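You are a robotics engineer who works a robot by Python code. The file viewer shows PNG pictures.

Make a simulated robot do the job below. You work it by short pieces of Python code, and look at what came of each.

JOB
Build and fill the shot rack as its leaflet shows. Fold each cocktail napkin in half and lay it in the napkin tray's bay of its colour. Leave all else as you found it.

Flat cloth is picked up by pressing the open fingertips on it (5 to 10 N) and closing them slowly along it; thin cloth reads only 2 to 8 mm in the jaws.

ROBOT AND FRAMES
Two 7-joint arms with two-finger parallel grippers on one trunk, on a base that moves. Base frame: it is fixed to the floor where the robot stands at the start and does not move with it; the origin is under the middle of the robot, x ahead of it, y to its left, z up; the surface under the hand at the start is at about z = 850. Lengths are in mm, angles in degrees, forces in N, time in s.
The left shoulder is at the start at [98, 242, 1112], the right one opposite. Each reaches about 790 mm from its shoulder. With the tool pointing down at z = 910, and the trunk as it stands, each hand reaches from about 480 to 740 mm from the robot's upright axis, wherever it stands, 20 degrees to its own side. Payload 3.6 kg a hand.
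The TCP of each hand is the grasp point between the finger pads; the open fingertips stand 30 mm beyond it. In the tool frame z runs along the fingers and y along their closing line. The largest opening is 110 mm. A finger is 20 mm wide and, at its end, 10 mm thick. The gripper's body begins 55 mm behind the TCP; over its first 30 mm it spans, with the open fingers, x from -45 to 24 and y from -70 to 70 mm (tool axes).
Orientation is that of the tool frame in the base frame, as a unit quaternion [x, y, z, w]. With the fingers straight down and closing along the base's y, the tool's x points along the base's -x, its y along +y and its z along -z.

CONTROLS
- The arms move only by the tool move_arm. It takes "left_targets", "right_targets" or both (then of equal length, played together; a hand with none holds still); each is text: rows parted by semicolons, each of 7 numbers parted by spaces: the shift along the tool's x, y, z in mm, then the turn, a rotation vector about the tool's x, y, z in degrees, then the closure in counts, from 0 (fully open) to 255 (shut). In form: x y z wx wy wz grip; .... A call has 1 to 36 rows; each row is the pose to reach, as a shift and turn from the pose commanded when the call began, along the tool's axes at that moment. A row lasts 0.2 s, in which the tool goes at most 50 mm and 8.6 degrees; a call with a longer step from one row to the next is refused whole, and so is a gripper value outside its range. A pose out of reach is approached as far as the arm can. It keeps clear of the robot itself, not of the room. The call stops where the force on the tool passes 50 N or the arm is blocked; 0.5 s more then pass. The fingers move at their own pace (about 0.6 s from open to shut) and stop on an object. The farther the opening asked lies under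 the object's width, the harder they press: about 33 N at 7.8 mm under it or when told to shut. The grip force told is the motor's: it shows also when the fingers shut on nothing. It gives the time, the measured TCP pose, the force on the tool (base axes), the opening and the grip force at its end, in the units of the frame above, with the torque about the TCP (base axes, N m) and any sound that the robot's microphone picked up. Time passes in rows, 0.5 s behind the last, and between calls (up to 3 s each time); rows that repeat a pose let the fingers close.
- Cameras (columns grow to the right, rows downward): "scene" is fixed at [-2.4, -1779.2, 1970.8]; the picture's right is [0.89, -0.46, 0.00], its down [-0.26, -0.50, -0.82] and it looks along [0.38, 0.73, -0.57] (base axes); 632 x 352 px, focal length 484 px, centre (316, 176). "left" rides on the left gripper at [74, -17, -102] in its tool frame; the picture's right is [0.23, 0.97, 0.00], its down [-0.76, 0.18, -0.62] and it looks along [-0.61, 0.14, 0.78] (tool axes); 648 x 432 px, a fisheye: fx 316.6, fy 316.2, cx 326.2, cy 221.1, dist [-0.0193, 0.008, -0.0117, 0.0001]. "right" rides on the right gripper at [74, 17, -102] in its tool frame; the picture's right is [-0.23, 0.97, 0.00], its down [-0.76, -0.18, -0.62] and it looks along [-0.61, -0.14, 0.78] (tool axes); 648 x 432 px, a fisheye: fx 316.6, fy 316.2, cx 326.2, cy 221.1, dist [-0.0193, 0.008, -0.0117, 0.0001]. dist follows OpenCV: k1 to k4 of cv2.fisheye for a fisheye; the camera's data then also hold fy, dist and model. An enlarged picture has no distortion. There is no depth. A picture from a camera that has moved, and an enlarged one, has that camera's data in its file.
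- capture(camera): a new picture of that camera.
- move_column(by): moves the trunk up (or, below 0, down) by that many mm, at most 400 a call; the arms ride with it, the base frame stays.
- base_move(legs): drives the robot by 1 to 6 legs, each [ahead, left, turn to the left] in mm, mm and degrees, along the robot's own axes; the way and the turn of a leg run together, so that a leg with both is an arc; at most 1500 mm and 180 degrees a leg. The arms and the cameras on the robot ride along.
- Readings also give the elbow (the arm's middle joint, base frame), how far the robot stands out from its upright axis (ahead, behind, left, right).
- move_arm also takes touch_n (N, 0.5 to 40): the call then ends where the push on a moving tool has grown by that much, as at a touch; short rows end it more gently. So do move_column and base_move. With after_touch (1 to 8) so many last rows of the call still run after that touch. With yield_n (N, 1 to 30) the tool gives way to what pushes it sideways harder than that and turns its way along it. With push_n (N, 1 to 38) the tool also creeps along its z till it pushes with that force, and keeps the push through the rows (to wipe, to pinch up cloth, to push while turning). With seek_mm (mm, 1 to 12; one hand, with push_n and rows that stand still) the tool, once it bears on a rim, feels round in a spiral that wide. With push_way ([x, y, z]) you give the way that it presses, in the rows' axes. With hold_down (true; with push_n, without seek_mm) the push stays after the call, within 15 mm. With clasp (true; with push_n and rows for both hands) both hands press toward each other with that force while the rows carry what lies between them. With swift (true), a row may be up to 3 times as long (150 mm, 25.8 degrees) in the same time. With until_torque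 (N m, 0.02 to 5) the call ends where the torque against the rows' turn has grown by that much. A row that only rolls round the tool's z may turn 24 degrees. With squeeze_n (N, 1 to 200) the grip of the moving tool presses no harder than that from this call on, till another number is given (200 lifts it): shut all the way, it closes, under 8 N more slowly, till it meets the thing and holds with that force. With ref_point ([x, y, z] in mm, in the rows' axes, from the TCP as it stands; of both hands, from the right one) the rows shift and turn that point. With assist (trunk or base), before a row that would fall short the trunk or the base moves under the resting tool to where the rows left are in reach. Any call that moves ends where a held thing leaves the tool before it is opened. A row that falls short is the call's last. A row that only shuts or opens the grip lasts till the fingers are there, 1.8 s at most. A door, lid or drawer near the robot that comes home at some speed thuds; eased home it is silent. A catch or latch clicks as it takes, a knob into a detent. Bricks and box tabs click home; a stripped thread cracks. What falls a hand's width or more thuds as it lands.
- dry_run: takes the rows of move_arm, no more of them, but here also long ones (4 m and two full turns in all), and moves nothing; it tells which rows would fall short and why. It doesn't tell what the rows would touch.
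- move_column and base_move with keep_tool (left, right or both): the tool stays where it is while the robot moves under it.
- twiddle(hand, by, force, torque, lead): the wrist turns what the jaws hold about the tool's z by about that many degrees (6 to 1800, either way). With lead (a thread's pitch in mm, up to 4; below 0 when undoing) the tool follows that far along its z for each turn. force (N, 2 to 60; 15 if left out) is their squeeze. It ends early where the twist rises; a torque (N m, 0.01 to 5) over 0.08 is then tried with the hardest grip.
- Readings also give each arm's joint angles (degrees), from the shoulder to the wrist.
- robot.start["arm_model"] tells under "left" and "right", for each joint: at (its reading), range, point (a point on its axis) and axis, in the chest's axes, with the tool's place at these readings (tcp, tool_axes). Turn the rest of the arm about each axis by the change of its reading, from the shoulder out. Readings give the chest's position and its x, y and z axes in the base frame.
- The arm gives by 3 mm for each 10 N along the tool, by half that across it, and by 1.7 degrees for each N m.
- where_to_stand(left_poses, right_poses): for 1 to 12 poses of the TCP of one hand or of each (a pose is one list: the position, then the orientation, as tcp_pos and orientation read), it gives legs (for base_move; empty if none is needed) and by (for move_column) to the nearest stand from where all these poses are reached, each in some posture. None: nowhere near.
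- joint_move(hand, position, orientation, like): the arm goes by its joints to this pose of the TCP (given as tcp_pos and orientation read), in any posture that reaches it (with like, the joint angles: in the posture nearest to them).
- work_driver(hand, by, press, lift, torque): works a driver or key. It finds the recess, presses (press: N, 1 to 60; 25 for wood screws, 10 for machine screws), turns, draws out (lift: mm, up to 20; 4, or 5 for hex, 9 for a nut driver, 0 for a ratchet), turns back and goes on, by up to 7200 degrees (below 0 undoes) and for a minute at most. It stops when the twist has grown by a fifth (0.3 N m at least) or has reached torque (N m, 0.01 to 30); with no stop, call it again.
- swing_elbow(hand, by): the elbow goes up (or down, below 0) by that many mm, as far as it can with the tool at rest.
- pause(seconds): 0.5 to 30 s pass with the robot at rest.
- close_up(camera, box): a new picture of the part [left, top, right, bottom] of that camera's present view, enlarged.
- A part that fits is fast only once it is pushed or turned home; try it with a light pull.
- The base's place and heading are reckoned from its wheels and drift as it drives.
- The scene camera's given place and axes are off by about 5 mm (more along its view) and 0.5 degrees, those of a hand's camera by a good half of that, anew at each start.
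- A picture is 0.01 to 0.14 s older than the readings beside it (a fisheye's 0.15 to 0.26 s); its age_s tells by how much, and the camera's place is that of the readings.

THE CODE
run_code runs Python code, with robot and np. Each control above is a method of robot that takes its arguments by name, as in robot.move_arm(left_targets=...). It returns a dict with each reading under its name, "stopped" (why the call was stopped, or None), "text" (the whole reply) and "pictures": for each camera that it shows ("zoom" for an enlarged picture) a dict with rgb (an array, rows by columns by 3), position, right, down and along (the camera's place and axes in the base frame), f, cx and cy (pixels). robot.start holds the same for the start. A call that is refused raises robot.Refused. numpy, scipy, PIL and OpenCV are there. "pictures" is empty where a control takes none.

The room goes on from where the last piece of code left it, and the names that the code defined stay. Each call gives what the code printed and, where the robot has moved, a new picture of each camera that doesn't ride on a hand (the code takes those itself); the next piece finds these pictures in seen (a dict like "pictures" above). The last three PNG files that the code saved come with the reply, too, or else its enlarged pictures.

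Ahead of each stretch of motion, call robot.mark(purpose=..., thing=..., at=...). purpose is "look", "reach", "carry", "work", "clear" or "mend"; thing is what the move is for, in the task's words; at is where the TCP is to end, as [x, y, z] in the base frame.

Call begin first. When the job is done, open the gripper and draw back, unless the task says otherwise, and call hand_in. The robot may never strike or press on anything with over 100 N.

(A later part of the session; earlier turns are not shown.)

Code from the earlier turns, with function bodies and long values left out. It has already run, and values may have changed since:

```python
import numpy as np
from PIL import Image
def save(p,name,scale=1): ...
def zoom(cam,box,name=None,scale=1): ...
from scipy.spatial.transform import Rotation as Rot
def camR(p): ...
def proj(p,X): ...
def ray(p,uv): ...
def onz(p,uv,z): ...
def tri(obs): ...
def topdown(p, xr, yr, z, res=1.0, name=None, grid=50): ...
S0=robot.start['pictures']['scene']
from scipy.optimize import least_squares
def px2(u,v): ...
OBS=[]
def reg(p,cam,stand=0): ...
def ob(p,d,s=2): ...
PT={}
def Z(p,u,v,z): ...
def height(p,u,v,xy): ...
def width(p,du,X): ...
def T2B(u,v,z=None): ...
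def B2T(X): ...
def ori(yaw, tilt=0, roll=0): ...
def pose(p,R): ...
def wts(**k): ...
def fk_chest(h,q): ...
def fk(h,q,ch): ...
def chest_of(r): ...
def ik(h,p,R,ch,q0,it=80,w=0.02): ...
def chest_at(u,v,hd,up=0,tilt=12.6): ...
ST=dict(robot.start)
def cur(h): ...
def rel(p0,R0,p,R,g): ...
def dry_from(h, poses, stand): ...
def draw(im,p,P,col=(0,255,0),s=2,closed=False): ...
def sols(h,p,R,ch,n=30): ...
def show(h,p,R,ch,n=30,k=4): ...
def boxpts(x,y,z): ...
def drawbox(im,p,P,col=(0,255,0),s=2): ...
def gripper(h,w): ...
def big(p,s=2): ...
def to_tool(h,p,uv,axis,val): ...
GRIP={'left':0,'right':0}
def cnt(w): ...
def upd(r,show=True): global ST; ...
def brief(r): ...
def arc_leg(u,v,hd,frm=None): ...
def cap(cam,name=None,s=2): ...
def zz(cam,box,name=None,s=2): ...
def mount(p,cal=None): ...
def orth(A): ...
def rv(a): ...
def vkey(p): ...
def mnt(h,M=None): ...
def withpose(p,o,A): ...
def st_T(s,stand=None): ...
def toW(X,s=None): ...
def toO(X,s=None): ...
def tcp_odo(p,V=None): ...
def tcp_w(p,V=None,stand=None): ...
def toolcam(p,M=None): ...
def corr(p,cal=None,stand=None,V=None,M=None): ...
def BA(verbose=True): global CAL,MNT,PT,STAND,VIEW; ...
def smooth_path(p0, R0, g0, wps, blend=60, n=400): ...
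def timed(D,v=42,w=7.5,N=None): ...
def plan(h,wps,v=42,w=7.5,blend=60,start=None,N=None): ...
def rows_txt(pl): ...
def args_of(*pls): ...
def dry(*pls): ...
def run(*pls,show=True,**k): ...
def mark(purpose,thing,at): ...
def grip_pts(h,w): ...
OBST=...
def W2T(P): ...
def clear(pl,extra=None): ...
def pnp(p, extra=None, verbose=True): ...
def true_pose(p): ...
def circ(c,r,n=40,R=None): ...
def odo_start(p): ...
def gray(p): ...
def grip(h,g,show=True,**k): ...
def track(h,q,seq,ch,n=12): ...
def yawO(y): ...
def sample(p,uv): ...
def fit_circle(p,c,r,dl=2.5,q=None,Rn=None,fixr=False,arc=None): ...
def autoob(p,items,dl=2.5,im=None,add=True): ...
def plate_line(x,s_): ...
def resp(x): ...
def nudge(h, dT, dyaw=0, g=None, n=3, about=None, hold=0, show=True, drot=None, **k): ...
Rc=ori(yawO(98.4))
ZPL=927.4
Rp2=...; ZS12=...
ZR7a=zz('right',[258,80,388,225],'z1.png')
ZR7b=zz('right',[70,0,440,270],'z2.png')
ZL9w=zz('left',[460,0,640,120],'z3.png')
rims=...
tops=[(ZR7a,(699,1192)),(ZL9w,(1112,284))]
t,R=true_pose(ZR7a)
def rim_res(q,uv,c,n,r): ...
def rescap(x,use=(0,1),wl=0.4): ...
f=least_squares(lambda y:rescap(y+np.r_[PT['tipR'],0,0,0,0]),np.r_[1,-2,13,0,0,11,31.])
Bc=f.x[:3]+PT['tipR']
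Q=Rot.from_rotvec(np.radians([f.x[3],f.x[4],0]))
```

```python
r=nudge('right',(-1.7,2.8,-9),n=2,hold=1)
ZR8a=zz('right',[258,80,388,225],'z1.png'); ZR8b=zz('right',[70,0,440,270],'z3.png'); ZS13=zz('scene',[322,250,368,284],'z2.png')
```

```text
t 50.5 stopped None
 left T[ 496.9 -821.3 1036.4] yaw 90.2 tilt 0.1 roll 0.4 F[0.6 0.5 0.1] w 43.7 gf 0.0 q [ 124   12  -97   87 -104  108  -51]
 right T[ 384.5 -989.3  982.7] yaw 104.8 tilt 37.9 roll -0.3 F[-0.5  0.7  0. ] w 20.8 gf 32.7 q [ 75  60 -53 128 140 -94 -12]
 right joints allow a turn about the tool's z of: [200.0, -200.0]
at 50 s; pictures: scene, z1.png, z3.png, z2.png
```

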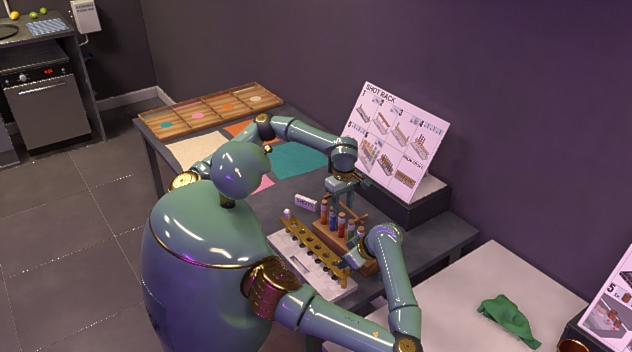

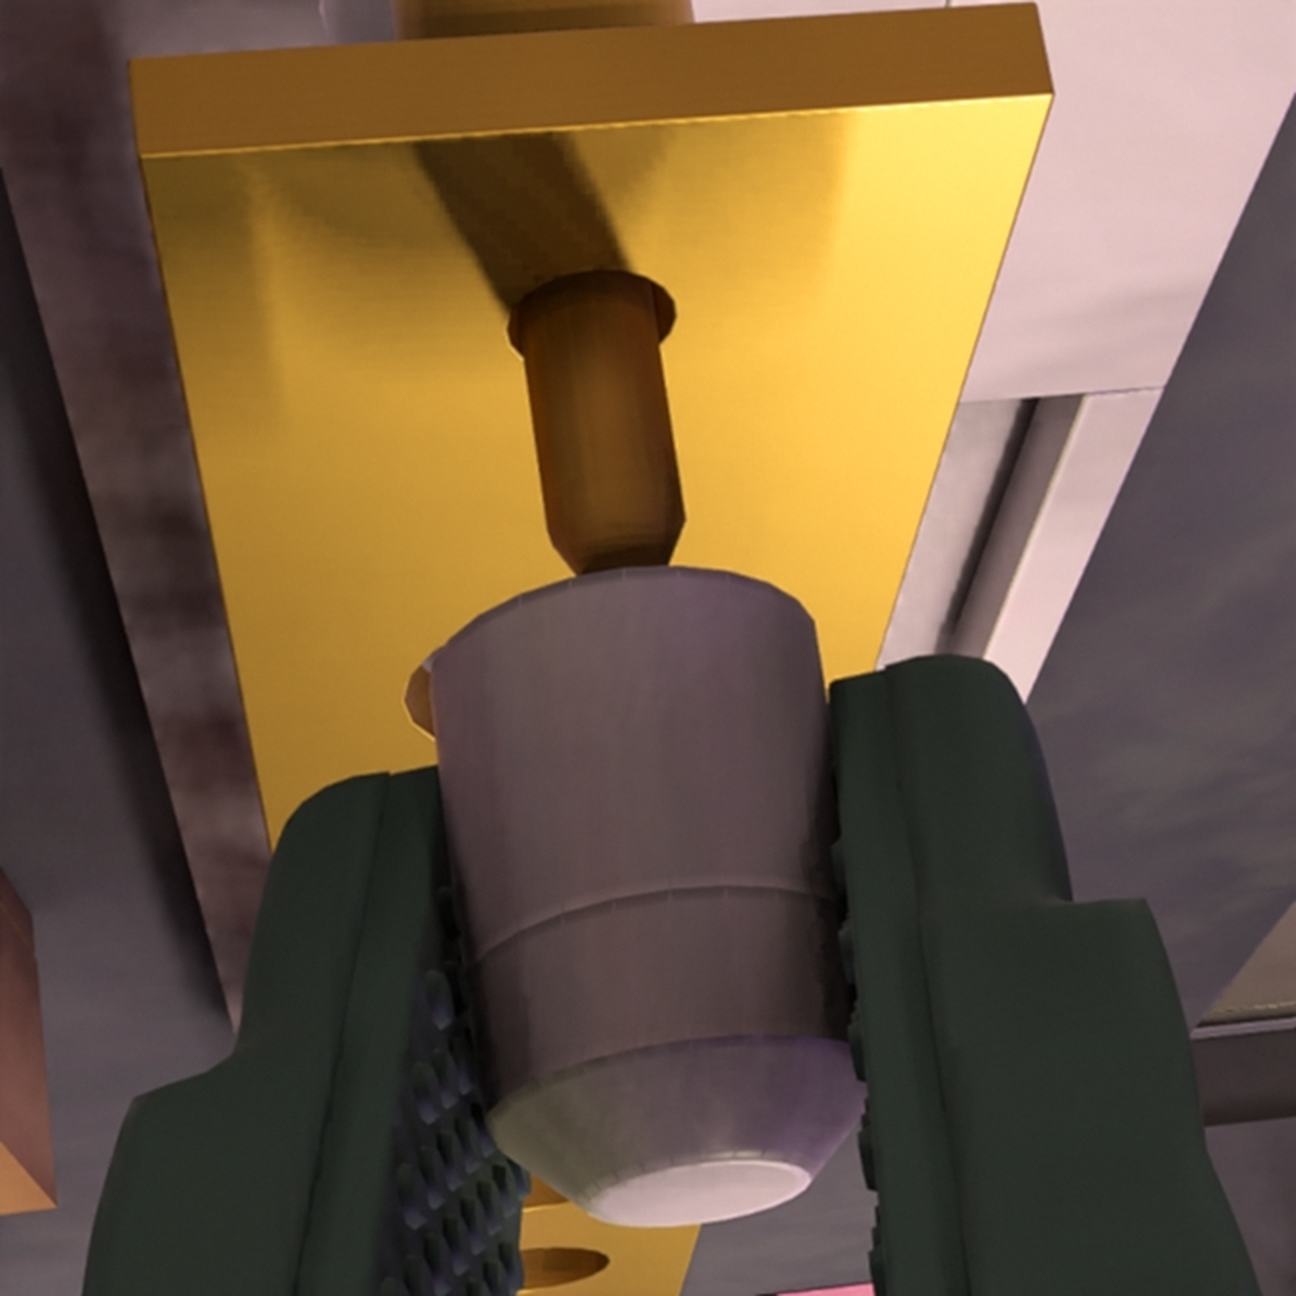

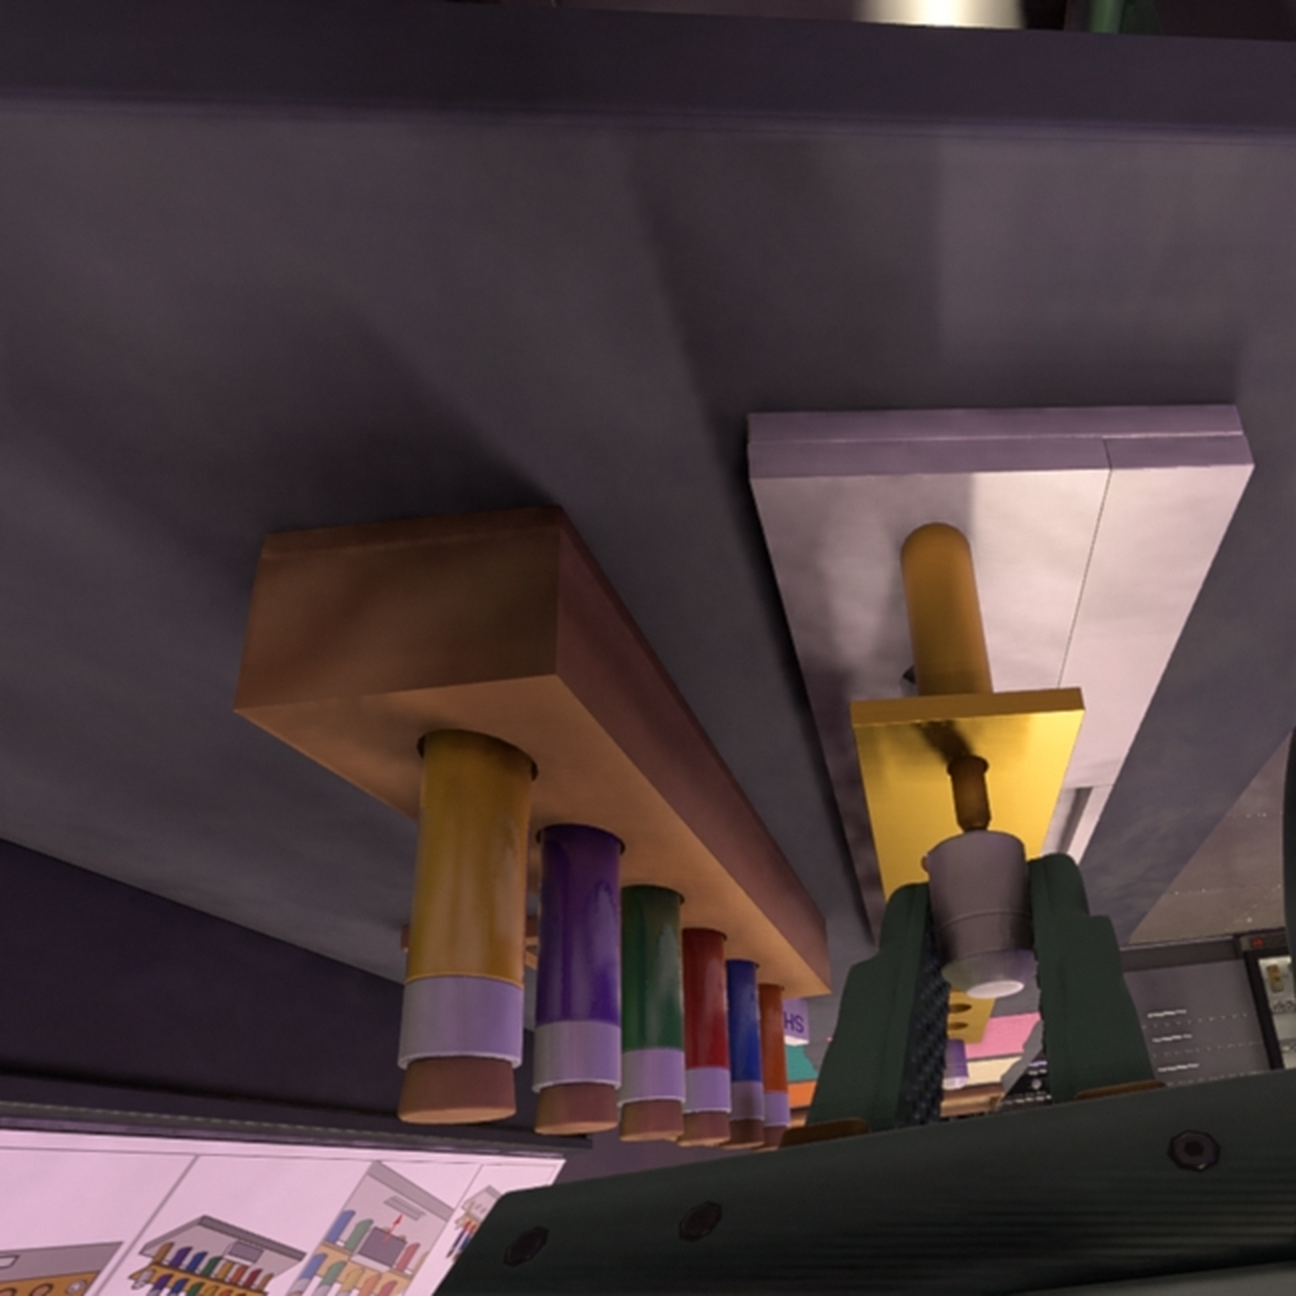

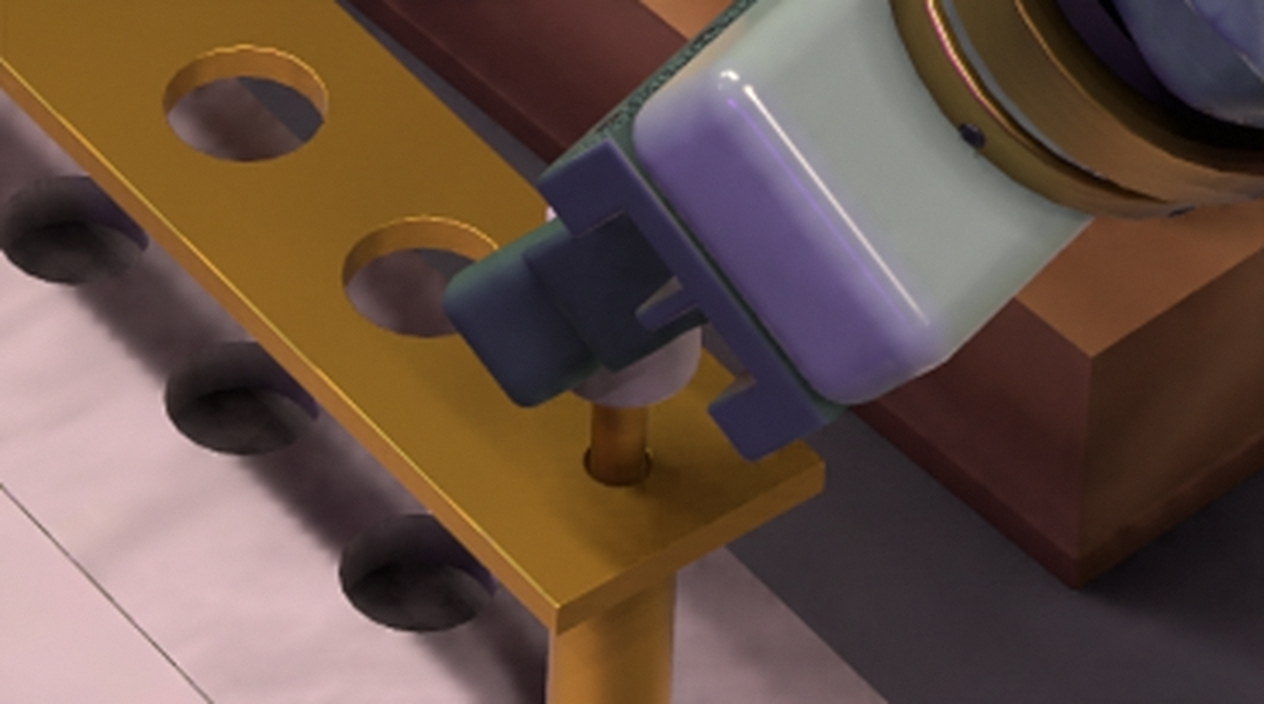

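```python
ob(ZR8a,dict(qR=(593,322),sNR=(1085,393))); ob(ZR8b,dict(bFR=(750,479),bNR=(1253,465),kNR=(556,675),kNL=(830,994))); pnp(ZR8a)
rims=[(ZR8a,rims[0][1]),(ZS13,[(572,391),(597,403),(628,407),(661,402),(686,386),(700,362)])]; tops=[(ZR8a,(699,1192))]
def rc(y): return np.r_[rescap(y+np.r_[PT['tipR'],0,0,0,0]),y[3]*0.3,y[4]*0.3]
f=least_squares(rc,np.r_[1,-1,6,0,0,11,31.]); print(W2T(f.x[:3]),f.x[3:],np.round(f.fun,2).tolist())
d=W2T(f.x[:3])
if np.hypot(d[0],d[1])<2.5:
    p0,R0_=cur('right'); z0=p0[2]; D=d[2]+16.3
    mark('work','far cap of the shot rack',p0-[0,0,D])
    rows=[(p0+T2B(-d[0],-d[1],-dz),R0_,255) for dz in (3,8,13,17,D-2,D+1,D+3,D+5,D+7,D+9,D+11)]
    r=run(dict(h='right',p0=p0,R0=R0_,rows=rows),touch_n=25)
    print('went down',z0-cur('right')[0][2],'of',D)
    ZR9=zz('right',[258,80,388,225],'z1.png',1); ZS14=zz('scene',[322,250,368,284],'z2.png')
```

```text
view [ 1.51 -0.97  0.07  0.08  0.04  0.09] [('qR', 3.1), ('sNR', 1.7), ('bFR', 0.3), ('bNR', 1.6), ('kNR', 0.7), ('kNL', 1.1)]
[ 0.7 -0.   5.9] [-0.3 -0.  10.9 30.8] [0.12, -0.01, -0.02, -0.03, -0.08, -0.17, -0.19, -0.3, -0.18, 0.2, 0.26, 0.22, 0.28, 0.06, -0.11, 0.08, -0.04, 0.12, 0.06, -0.01, -0.0, -0.09, -0.01]
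t 53.0 stopped stopped in row 10 (right hand): the force on the tool changed by as much as was asked; the commanded pose now lies on the row's line, as far along as the tool got
 left T[ 496.5 -821.3 1035.3] yaw 90.2 tilt 0.1 roll 0.4 F[-0.1  0.1  0.3] w 43.7 gf 0.1 q [ 124   12  -97   87 -104  108  -51]
 right T[ 384.2 -989.2  962.4] yaw 105.1 tilt 38.4 roll -0.5 F[-1.2  0.4  0. ] w 20.8 gf 33.3 q [ 71  60 -53 128 136 -92 -15]
 right joints allow a turn about the tool's z of: [200.0, -210.0] | heard: snap | stopped in row 10 (right hand): the force on the tool changed by as much as was asked; the commanded pose now lies on the row's line, as far along as the tool got
went down 20.300000000000068 of 22.172321208200298
at 53 s; pictures: scene, z1.png, z2.png
```

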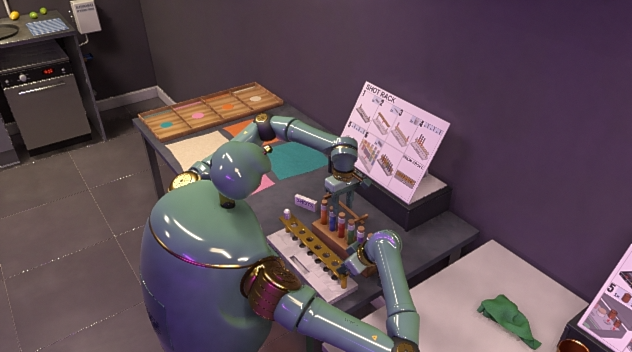

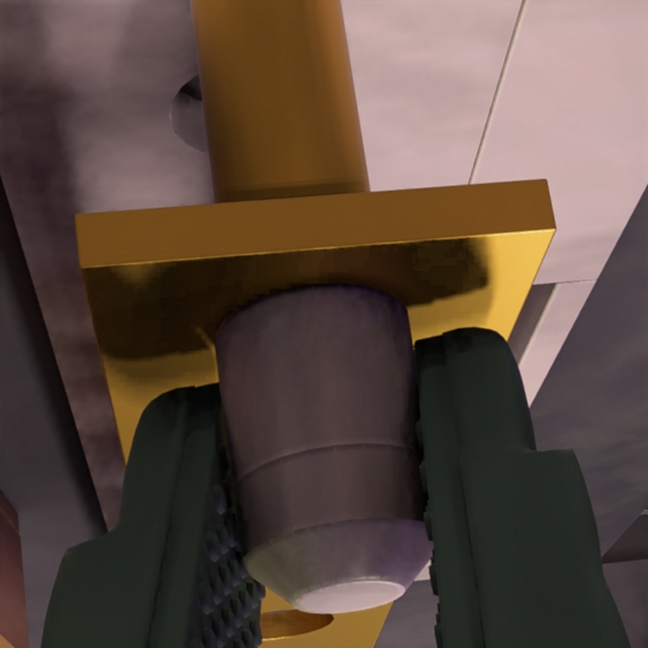

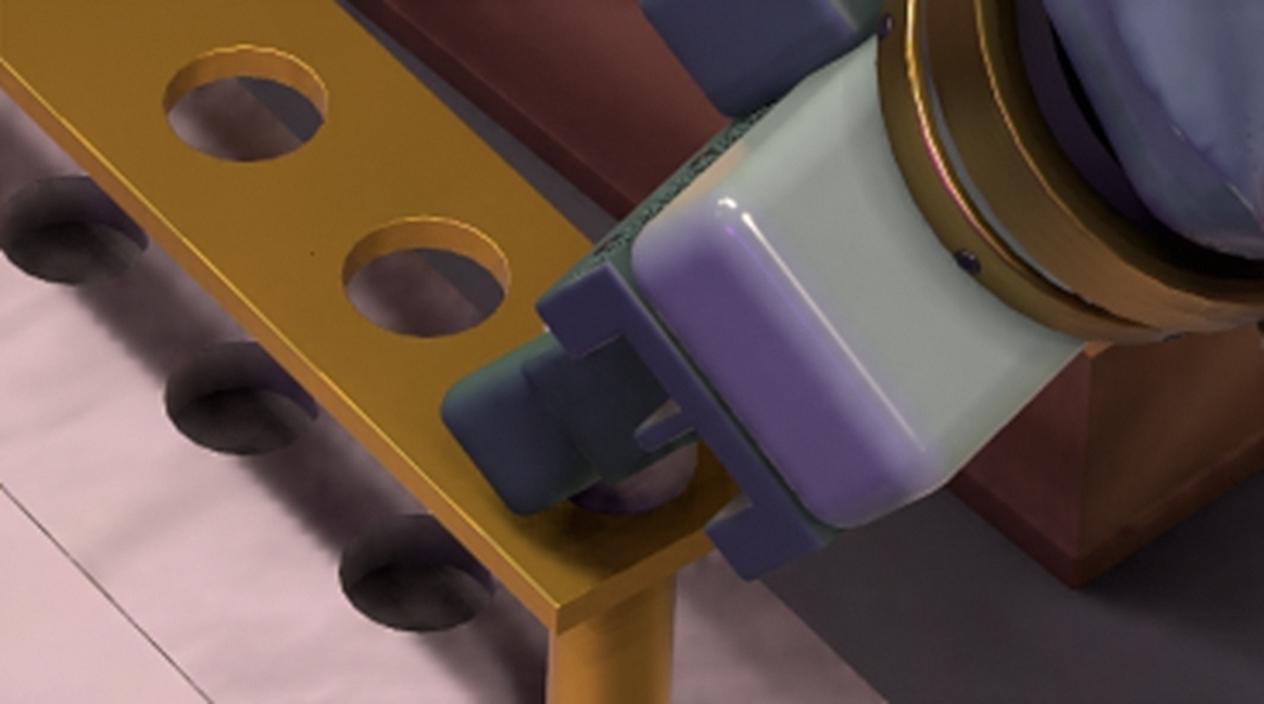

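```python
z0=cur('right')[0][2]
r=nudge('right',(0,0,1.8),n=1,hold=2)
print('rose',cur('right')[0][2]-z0)
ZR10=zz('right',[258,80,388,225],'z1.png',1)
ch=chest_of(ST); SC=corr(S0)['position']
def segdist(a,b,c,d):
    A=np.linspace(a,b,40)[:,None]; B=np.linspace(c,d,120)[None]; return np.linalg.norm(A-B,axis=2).min()
for W in [T2B(520,-1160,1060),T2B(560,-1180,1050),T2B(600,-1200,1040)]:
    for q0 in ([105,45,-105,90,-108,95,60],[85,45,-75,90,-130,115,80]):
        q,e=ik('right',W,ori(98.4),ch,q0); pts=fk('right',q,ch)[2]
        occ=[round(min(segdist(pts[1],pts[3],X,SC),segdist(pts[3],pts[5],X,SC),segdist(pts[5],W,X,SC))) for X in (PT['q1'],PT['q4'],PT['q6'],PT['q6']+[0,0,60],PT['sNR'])]
        print(B2T(W),q.round(0),round(e,1),B2T(pts[3]),occ)
```

```text
t 53.8 stopped None
 left T[ 498.3 -821.7 1036.3] yaw 90.2 tilt 0.1 roll 0.4 F[ 0.4 -0.5  0.5] w 43.7 gf 0.1 q [ 124   12  -97   87 -104  108  -51]
 right T[ 384.2 -989.1  962.4] yaw 105.0 tilt 38.3 roll -0.4 F[ 0.9 -1.5 -5.2] w 20.8 gf 32.8 q [ 71  60 -53 128 136 -92 -14]
 right joints allow a turn about the tool's z of: [200.0, -210.0]
rose 0.0
[  520. -1160.  1060.] [ 131.   55. -105.   94. -115.  121.   87.] 0.0 [  280.1 -1314.5  1202.4] [150, 99, 62, 94, 38]
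[  520. -1160.  1060.] [ 113.   56.  -79.   94. -136.  140.   77.] 0.0 [  295.7 -1315.5  1154.1] [155, 108, 75, 108, 44]
[  560. -1180.  1050.] [ 129.   51. -106.   83. -115.  119.   80.] 0.0 [  299.4 -1299.3  1200.9] [148, 93, 55, 87, 34]
[  560. -1180.  1050.] [ 113.   52.  -82.   83. -137.  136.   71.] 0.0 [  311.8 -1301.4  1154.4] [153, 104, 68, 101, 41]
[  600. -1200.  1040.] [ 126.   45. -108.   68. -114.  117.   72.] 0.0 [  323.1 -1277.2  1197.5] [144, 87, 46, 78, 29]
[  600. -1200.  1040.] [ 112.   46.  -84.   68. -137.  133.   64.] 0.0 [  332.2 -1280.2  1155.4] [150, 97, 59, 92, 36]
at 54 s; pictures: scene, z1.png
```

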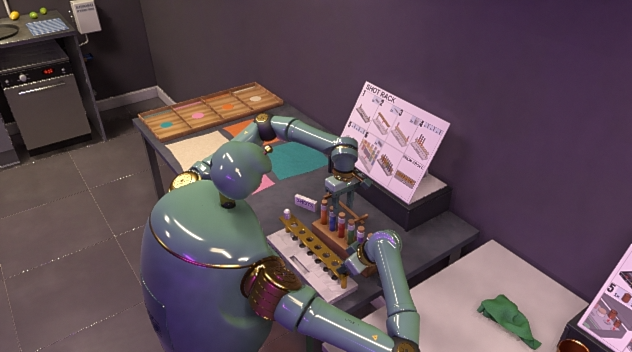

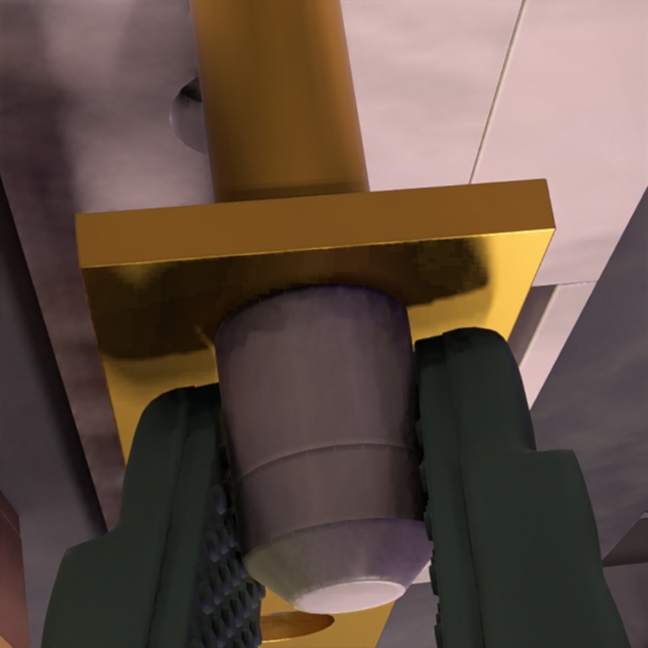

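```python
p0,R0_=cur('right'); zt=R0_.apply([0,0,1]); W=T2B(480,-1150,1000)
mark('clear','far cap of the shot rack',W)
r=grip('right',cnt(42),show=False)
pr=plan('right',[(p0-42*zt,R0_),(W,ori(8.4+88,38))],blend=30); clear(pr)
if dry(pr):
    r=run(pr); print(B2T(r['right_elbow']))
    R11=cap('right','r.png'); ZS15=zz('scene',[262,195,382,290],'z1.png')
    ZL10=zz('left',[280,20,400,250]); im=big(ZL10); autoob(ZL10,[('cG',10.3),('cR',10.3),('cB',10.3)],3,im=im); Image.fromarray(im).save('z2.png')
```

```text
room {'table': 86, 'box': 303, 'leaflet': 322, 'tubes': 50, 'postL': 275, 'postR': 10, 'white': 118, 'capL': 273}
dry (7 rows): every row is in reach
t 57.1 stopped None
 left T[ 498.2 -821.4 1036.2] yaw 90.2 tilt 0.1 roll 0.4 F[ 0.2  0.5 -0.1] w 43.7 gf 0.0 q [ 124   12  -97   87 -104  108  -51]
 right T[  481.2 -1151.1  1000.1] yaw 88.4 tilt 37.8 roll -0.3 F[-0.3  0.5 -0.1] w 41.7 gf 0.1 q [  75   71  -48  101  150 -105  -25]
 right joints allow a turn about the tool's z of: [210.0, -190.0]
[  214.  -1362.   1075.6]
cG d [0.1 0.2] r 10.21 inl 0.81
cR d [-0.   0.5] r 10.22 inl 0.96
cB d [0.2 0.7] r 10.18 inl 0.94
at 57 s; pictures: scene, r.png, z1.png, z2.png
```

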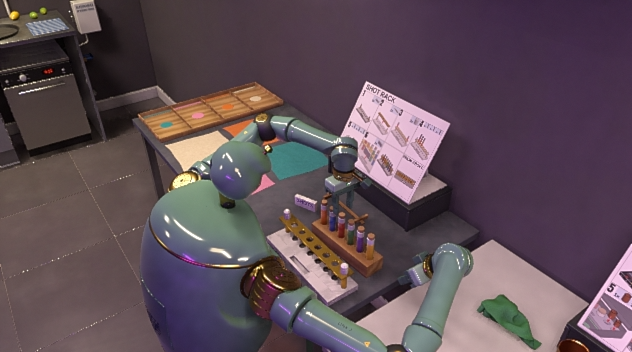

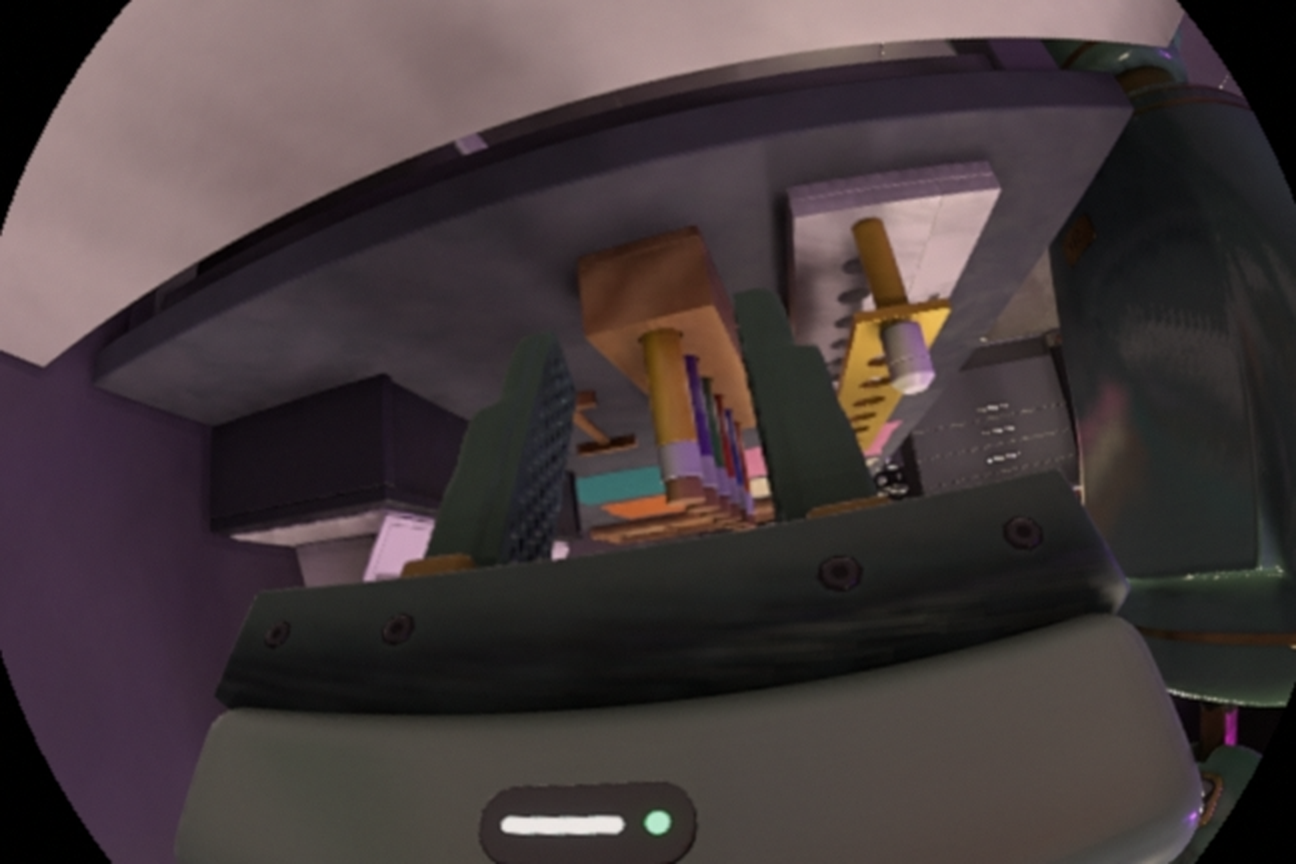

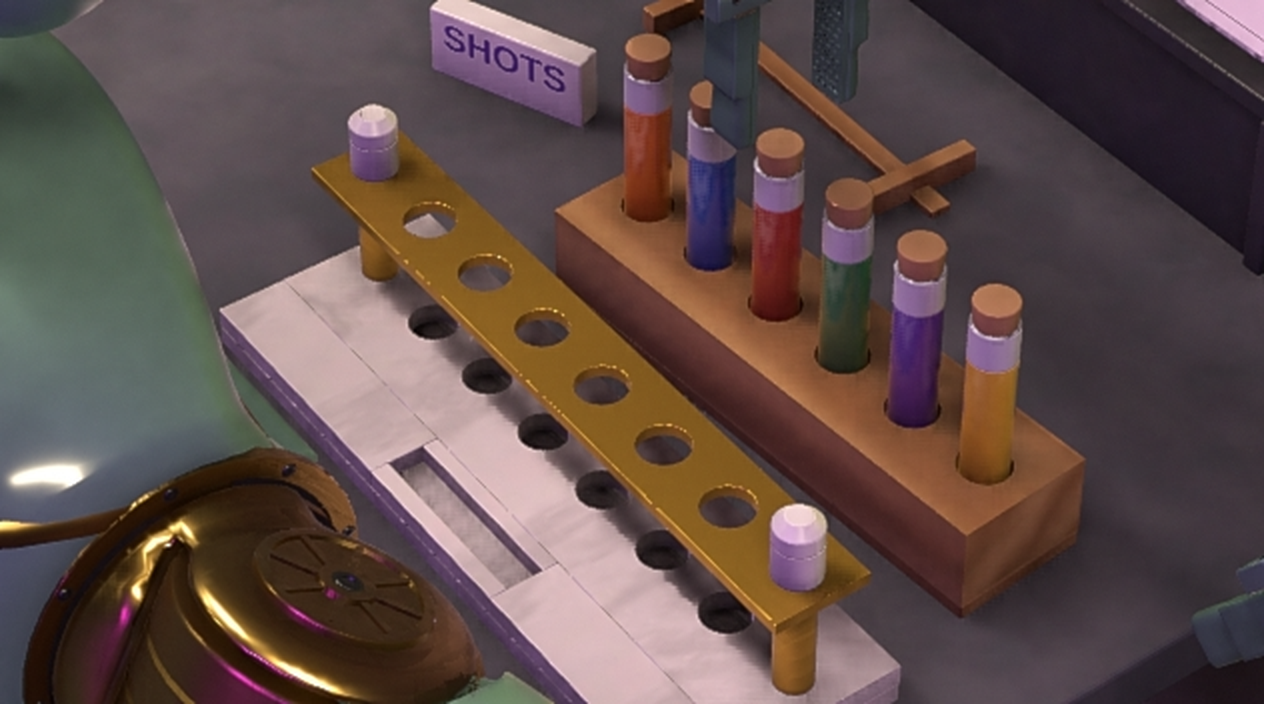

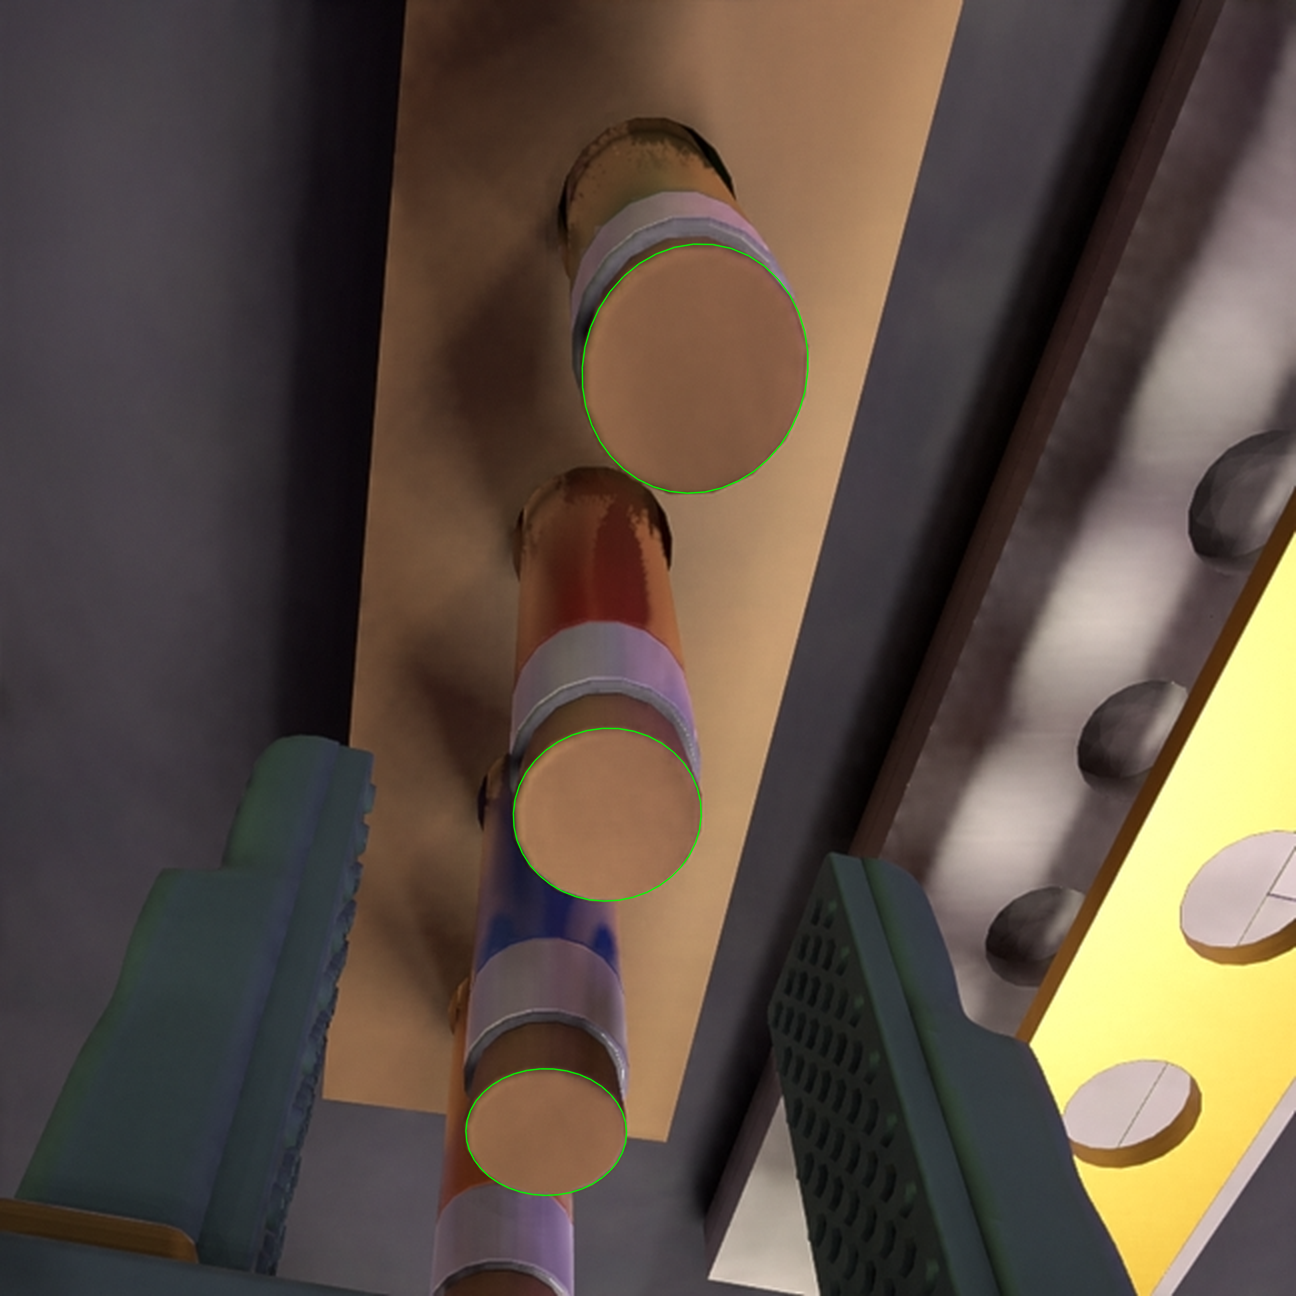

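```python
OBST['capR']=((369,393),(-996,-972),(927,960))
GT=cnt(16.5); ZG_=963.
def pick_tube(p,key,name):
    G=toO(np.r_[PT[key][:2],ZG_]); st=odo_start(p)
    pl=plan('left',[(np.r_[G[:2],1018],Rc),(G,Rc)],v=26,blend=12,start=st); pl['rows']+=[(G,Rc,GRIP['left']),(G,Rc,GT)]
    mark('reach',name,G); r=run(pl); return r
def carry_tube(key,i,name,zh):
    p0,R0_=cur('left'); s=W2T(PT[key]); d=W2T(PT['q%d'%i]); zc=zh+8
    W=lambda u,v,z: toO(T2B(u,v,z))
    wps=[(np.r_[p0[:2],p0[2]+78],Rc)]
    if abs(d[1]-s[1])>30: wps+=[(W(452,s[1]+0.2*(d[1]-s[1]),zc),Rc),(W(422,d[1]-0.12*(d[1]-s[1]),zc),Rc)]
    else: wps+=[(W(450,s[1],zc),Rc)]
    wps+=[(W(d[0],d[1],zh),Rc)]
    pl=plan('left',wps,v=32,blend=24); pl['rows']+=[pl['rows'][-1]]*1
    # room of the tube's lower end to the block, plate and the other tubes
    others=[W2T(PT[k]) for k in INBLOCK if k!=key]+[W2T(PT['q%d'%j]) for j in range(1,i)]+[W2T(PT['tipL']),W2T(PT['tipR'])]
    P=np.array([W2T(toW(x[0])) for x in pl['D']]); zb=P[:,2]-(ZG_-854)
    dmin=min(np.hypot(P[:,0]-o[0],P[:,1]-o[1]).min() for o in others)-22
    out=np.hypot(P[:,0]-s[0],P[:,1]-s[1])>0.8; ov=P[:,0]<381+24+11
    print('room to tubes %.0f, leaves block at z %.0f, over plate z %.0f'%(dmin,zb[out].min(),zb[ov].min()))
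    if dmin>8 and zb[out].min()>902 and zb[ov].min()>933 and dry(pl):
        mark('carry',name,W(d[0],d[1],ZG_+3.5)); return run(pl)
INBLOCK=['cO','cB','cR','cG','cP','cY']
pnp(ZL10)
r=pick_tube(ZL10,'cR','red tube')
ZL11=zz('left',[270,120,390,260],'z1.png',1)
if 18<r['left_grip_width']<24 and r['stopped'] is None:
    r=carry_tube('cR',1,'red tube',1052)
    L12=cap('left','l.png'); ZS16=zz('scene',[262,180,367,239],'z2.png')
```

```text
view [-0.15 -0.26 -0.33 -0.05 -0.03 -0.05] [('cG', 0.8), ('cR', 0.7), ('cB', 0.7)]
t 59.2 stopped None
 left T[ 495.1 -822.5  963.5] yaw 90.1 tilt -0.1 roll 0.1 F[-0.6  0.3 -0.6] w 21.5 gf 19.9 q [ 116   13  -99   92 -108  100  -44]
 right T[  481.1 -1150.7  1000.4] yaw 88.4 tilt 37.8 roll -0.3 F[-0.3 -1.1  0. ] w 41.7 gf 0.0 q [  75   71  -48  102  150 -105  -25]
 left joints allow a turn about the tool's z of: [130.0, -240.0]
room to tubes 16, leaves block at z 918, over plate z 943
dry (11 rows): every row is in reach
t 61.5 stopped None
 left T[ 380.4 -713.  1050.9] yaw 90.1 tilt -0.2 roll 0.0 F[ 1.1  0.4 -0.8] w 21.5 gf 19.6 q [ 128   37  -92  124 -100  110  -38]
 right T[  481.  -1150.6  1000.5] yaw 88.4 tilt 37.8 roll -0.3 F[0.6 0.  1. ] w 41.7 gf 0.1 q [  75   71  -48  102  150 -105  -25]
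 left joints allow a turn about the tool's z of: [130.0, -240.0]
at 61 s; pictures: scene, z1.png, l.png, z2.png
```

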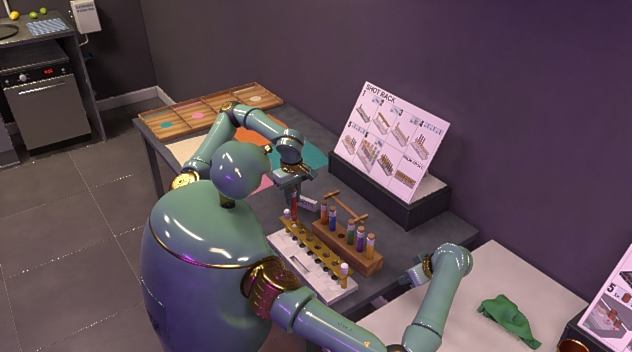

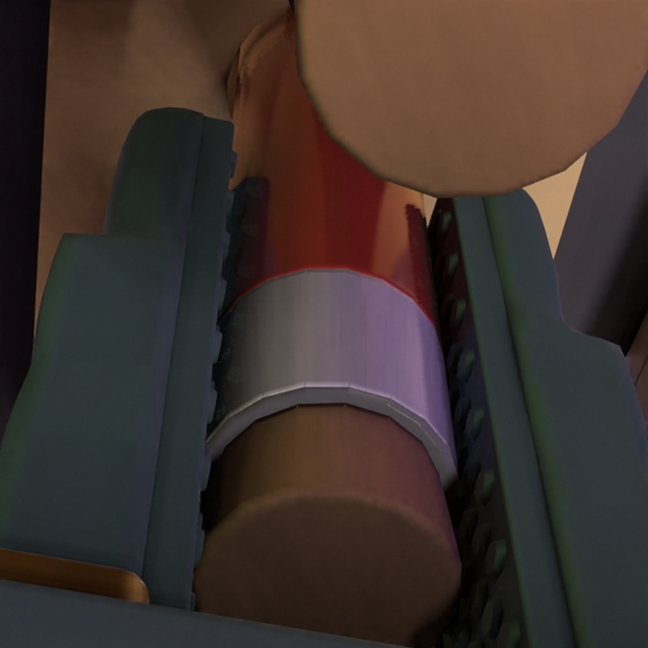

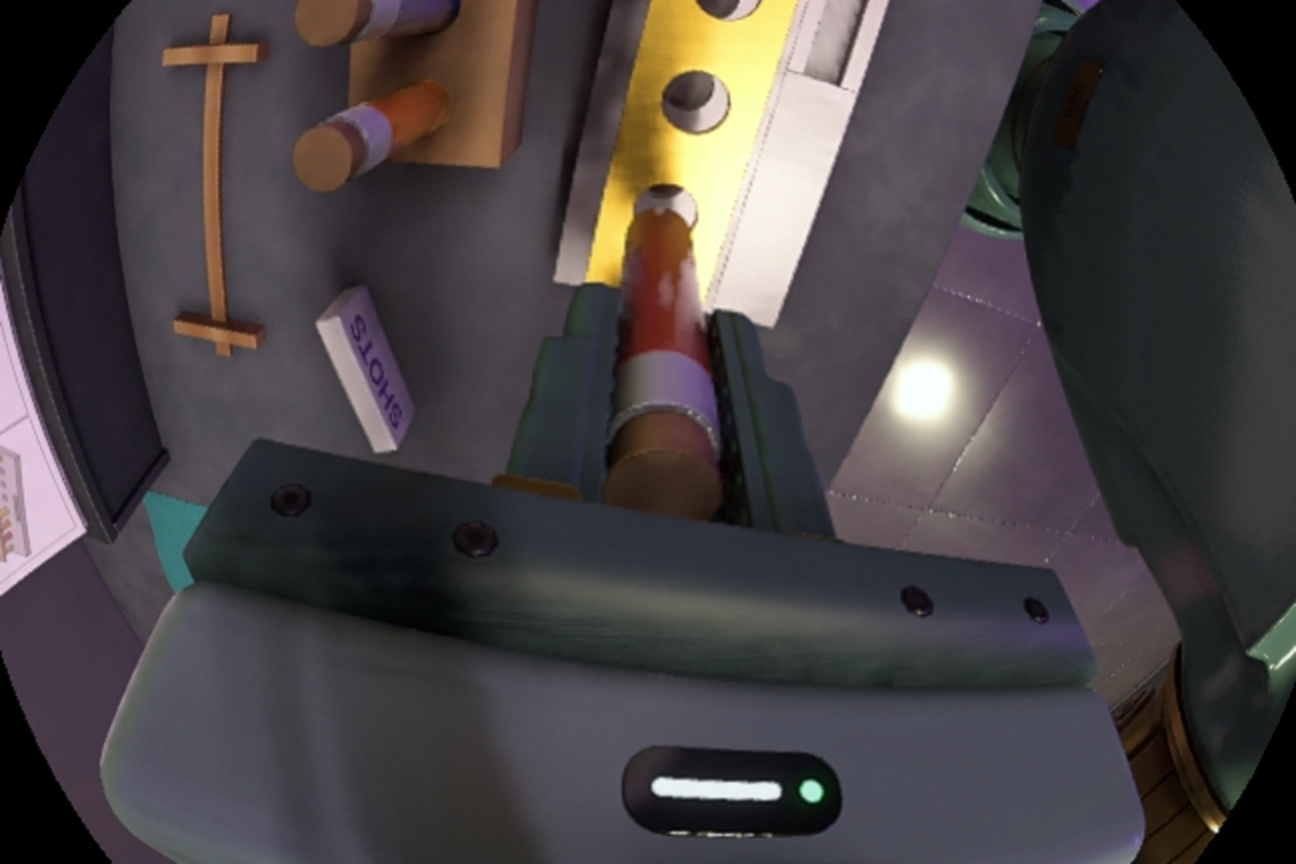

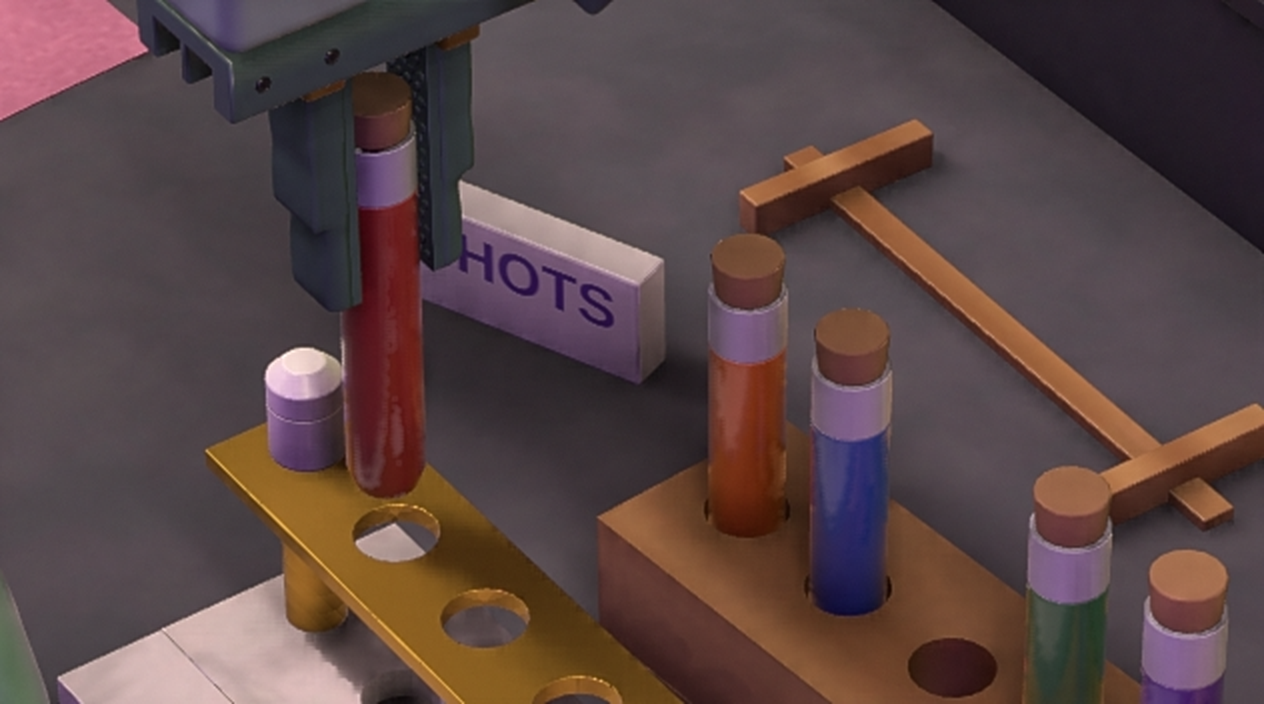

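```python
def lateral(p,xy,zs,rad=11.,rng=5.,im=None):
    q=corr(p); d=np.r_[xy,0]-q['position']; d[2]=0; d/=np.linalg.norm(d); e=np.array([d[1],-d[0],0]); s=np.arange(-rad-rng-1,rad+rng+1.01,0.1); G=0
    for z in zs:
        V=np.sqrt(sample(p,proj(q,np.r_[xy,z]+s[:,None]*e))+8); G=G+np.minimum(np.linalg.norm(np.gradient(V,axis=0),axis=1),0.35)
    best=max(((np.interp(c-r_,s,G)*np.interp(c+r_,s,G),c,r_) for c in np.arange(-rng,rng,0.05) for r_ in np.arange(rad-0.5,rad+0.51,0.1)))
    if im is not None:
        for sg in (-1,1): draw(im,p,[np.r_[xy,z]+(best[1]+sg*best[2])*e for z in (zs[0],zs[-1])])
    return e,best[1],best[2]
def boxaround(cam,pts,m=12):
    p=S0 if cam=='scene' else cap(cam); uv=proj(corr(p),np.array(pts)); a=uv.min(0)-m; b=uv.max(0)+m; W_,H_=(632,352) if cam=='scene' else (648,432)
    return [max(0,a[0]),max(0,a[1]),min(W_,b[0]),min(H_,b[1])]
def tube_offset(i):
    Q=PT['q%d'%i]
    zs=zz('scene',boxaround('scene',[Q+[0,0,-10],Q+[0,0,95]],8)); zh=zz('left',[270,0,420,200])
    it=[('q%d'%j,11.9) for j in (i+1,i+2) if j<=6]
    for n,r_ in it:
        o=fit_circle(zh,PT[n],r_,4)
        if o is not None and o[2]>0.55: OBS.append((zh,n,proj(corr(zh),o[0])))
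    o=fit_circle(zh,Q,11.9,4,arc=(-81.6-70,-81.6+70),fixr=True)
    if o is not None and o[2]>0.55: OBS.append((zh,'q%d'%i,proj(corr(zh),o[0])))
    pnp(zh)
    a=big(zs); b=big(zh)
    e1,c1,r1=lateral(zs,Q[:2],np.arange(955,985,2.),im=a); e2,c2,r2=lateral(zh,Q[:2],np.arange(955,990,2.),im=b)
    draw(a,zs,circ(Q,11.9),(0,255,255)); draw(b,zh,circ(Q,11.9),(0,255,255))
    d=np.linalg.solve([e1[:2],e2[:2]],[c1,c2]); d=W2T(np.r_[d,0]); t,R=true_pose(zh)
    print('tube offset',d[:2],'radii',r1,r2,'tcp offset',W2T(t-Q))
    Image.fromarray(np.hstack([a[:,300:964],np.array(Image.fromarray(b).resize((704,704)))])).save('z1.png'); return d
d=tube_offset(1)
print('bottom z',height(ZS16,387,480,PT['q1']))
```

```text
view [ 4.35 -0.02 -0.11  0.02 -0.08  0.05] [('q2', 1.0), ('q1', 0.3)]
tube offset [1.1 6.1] radii 10.7 11.099999999999998 tcp offset [  2.8   1.1 123.4]
bottom z (np.float64(947.1381346898339), np.float64(1.7340672584972978))
at 61 s; pictures: z1.png
```

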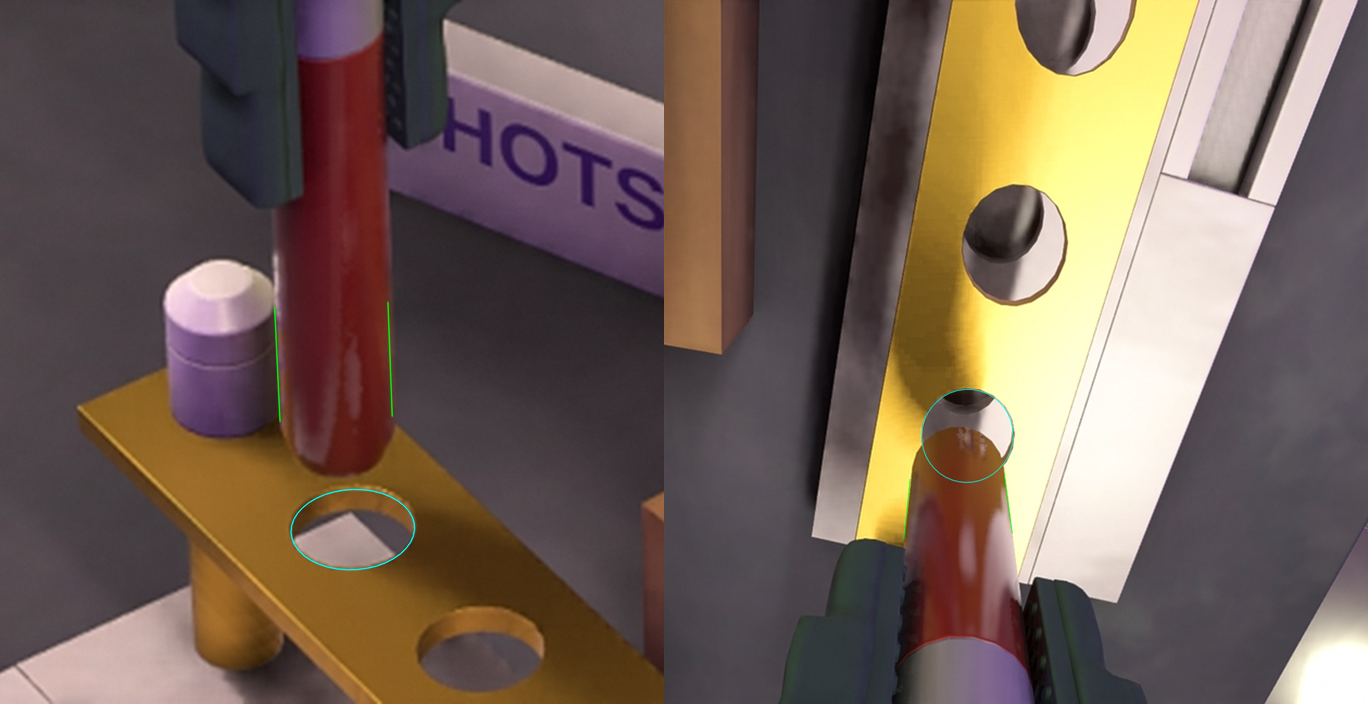

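```python
def insert(d,zend=966.3,touch=6):
    p0,R0_=cur('left'); D=p0[2]-zend
    steps=[(0.7,3),(1,8),(1,18),(1,35),(1,52),(1,68),(1,D-5),(1,D-1),(1,D+2),(1,D+4)]
    rows=[(p0+T2B(-d[0]*a,-d[1]*a,-dz),R0_,GRIP['left']) for a,dz in steps]
    return run(dict(h='left',p0=p0,R0=R0_,rows=rows),touch_n=touch)
r=insert((-1.3,1.6))
ZS17=zz('scene',[262,190,367,255],'z1.png')
```

```text
t 65.8 stopped None
 left T[ 383.5 -716.2  964.8] yaw 90.1 tilt -0.1 roll 0.2 F[-0.8  2.   5.1] w 21.5 gf 19.3 q [ 118   37  -98  129 -110  101  -30]
 right T[  480.8 -1150.7  1000.6] yaw 88.4 tilt 37.9 roll -0.2 F[-0.9  0.4  0.2] w 41.7 gf 0.0 q [  75   71  -48  102  150 -105  -25]
 left joints allow a turn about the tool's z of: [140.0, -240.0]
at 66 s; pictures: scene, z1.png
```

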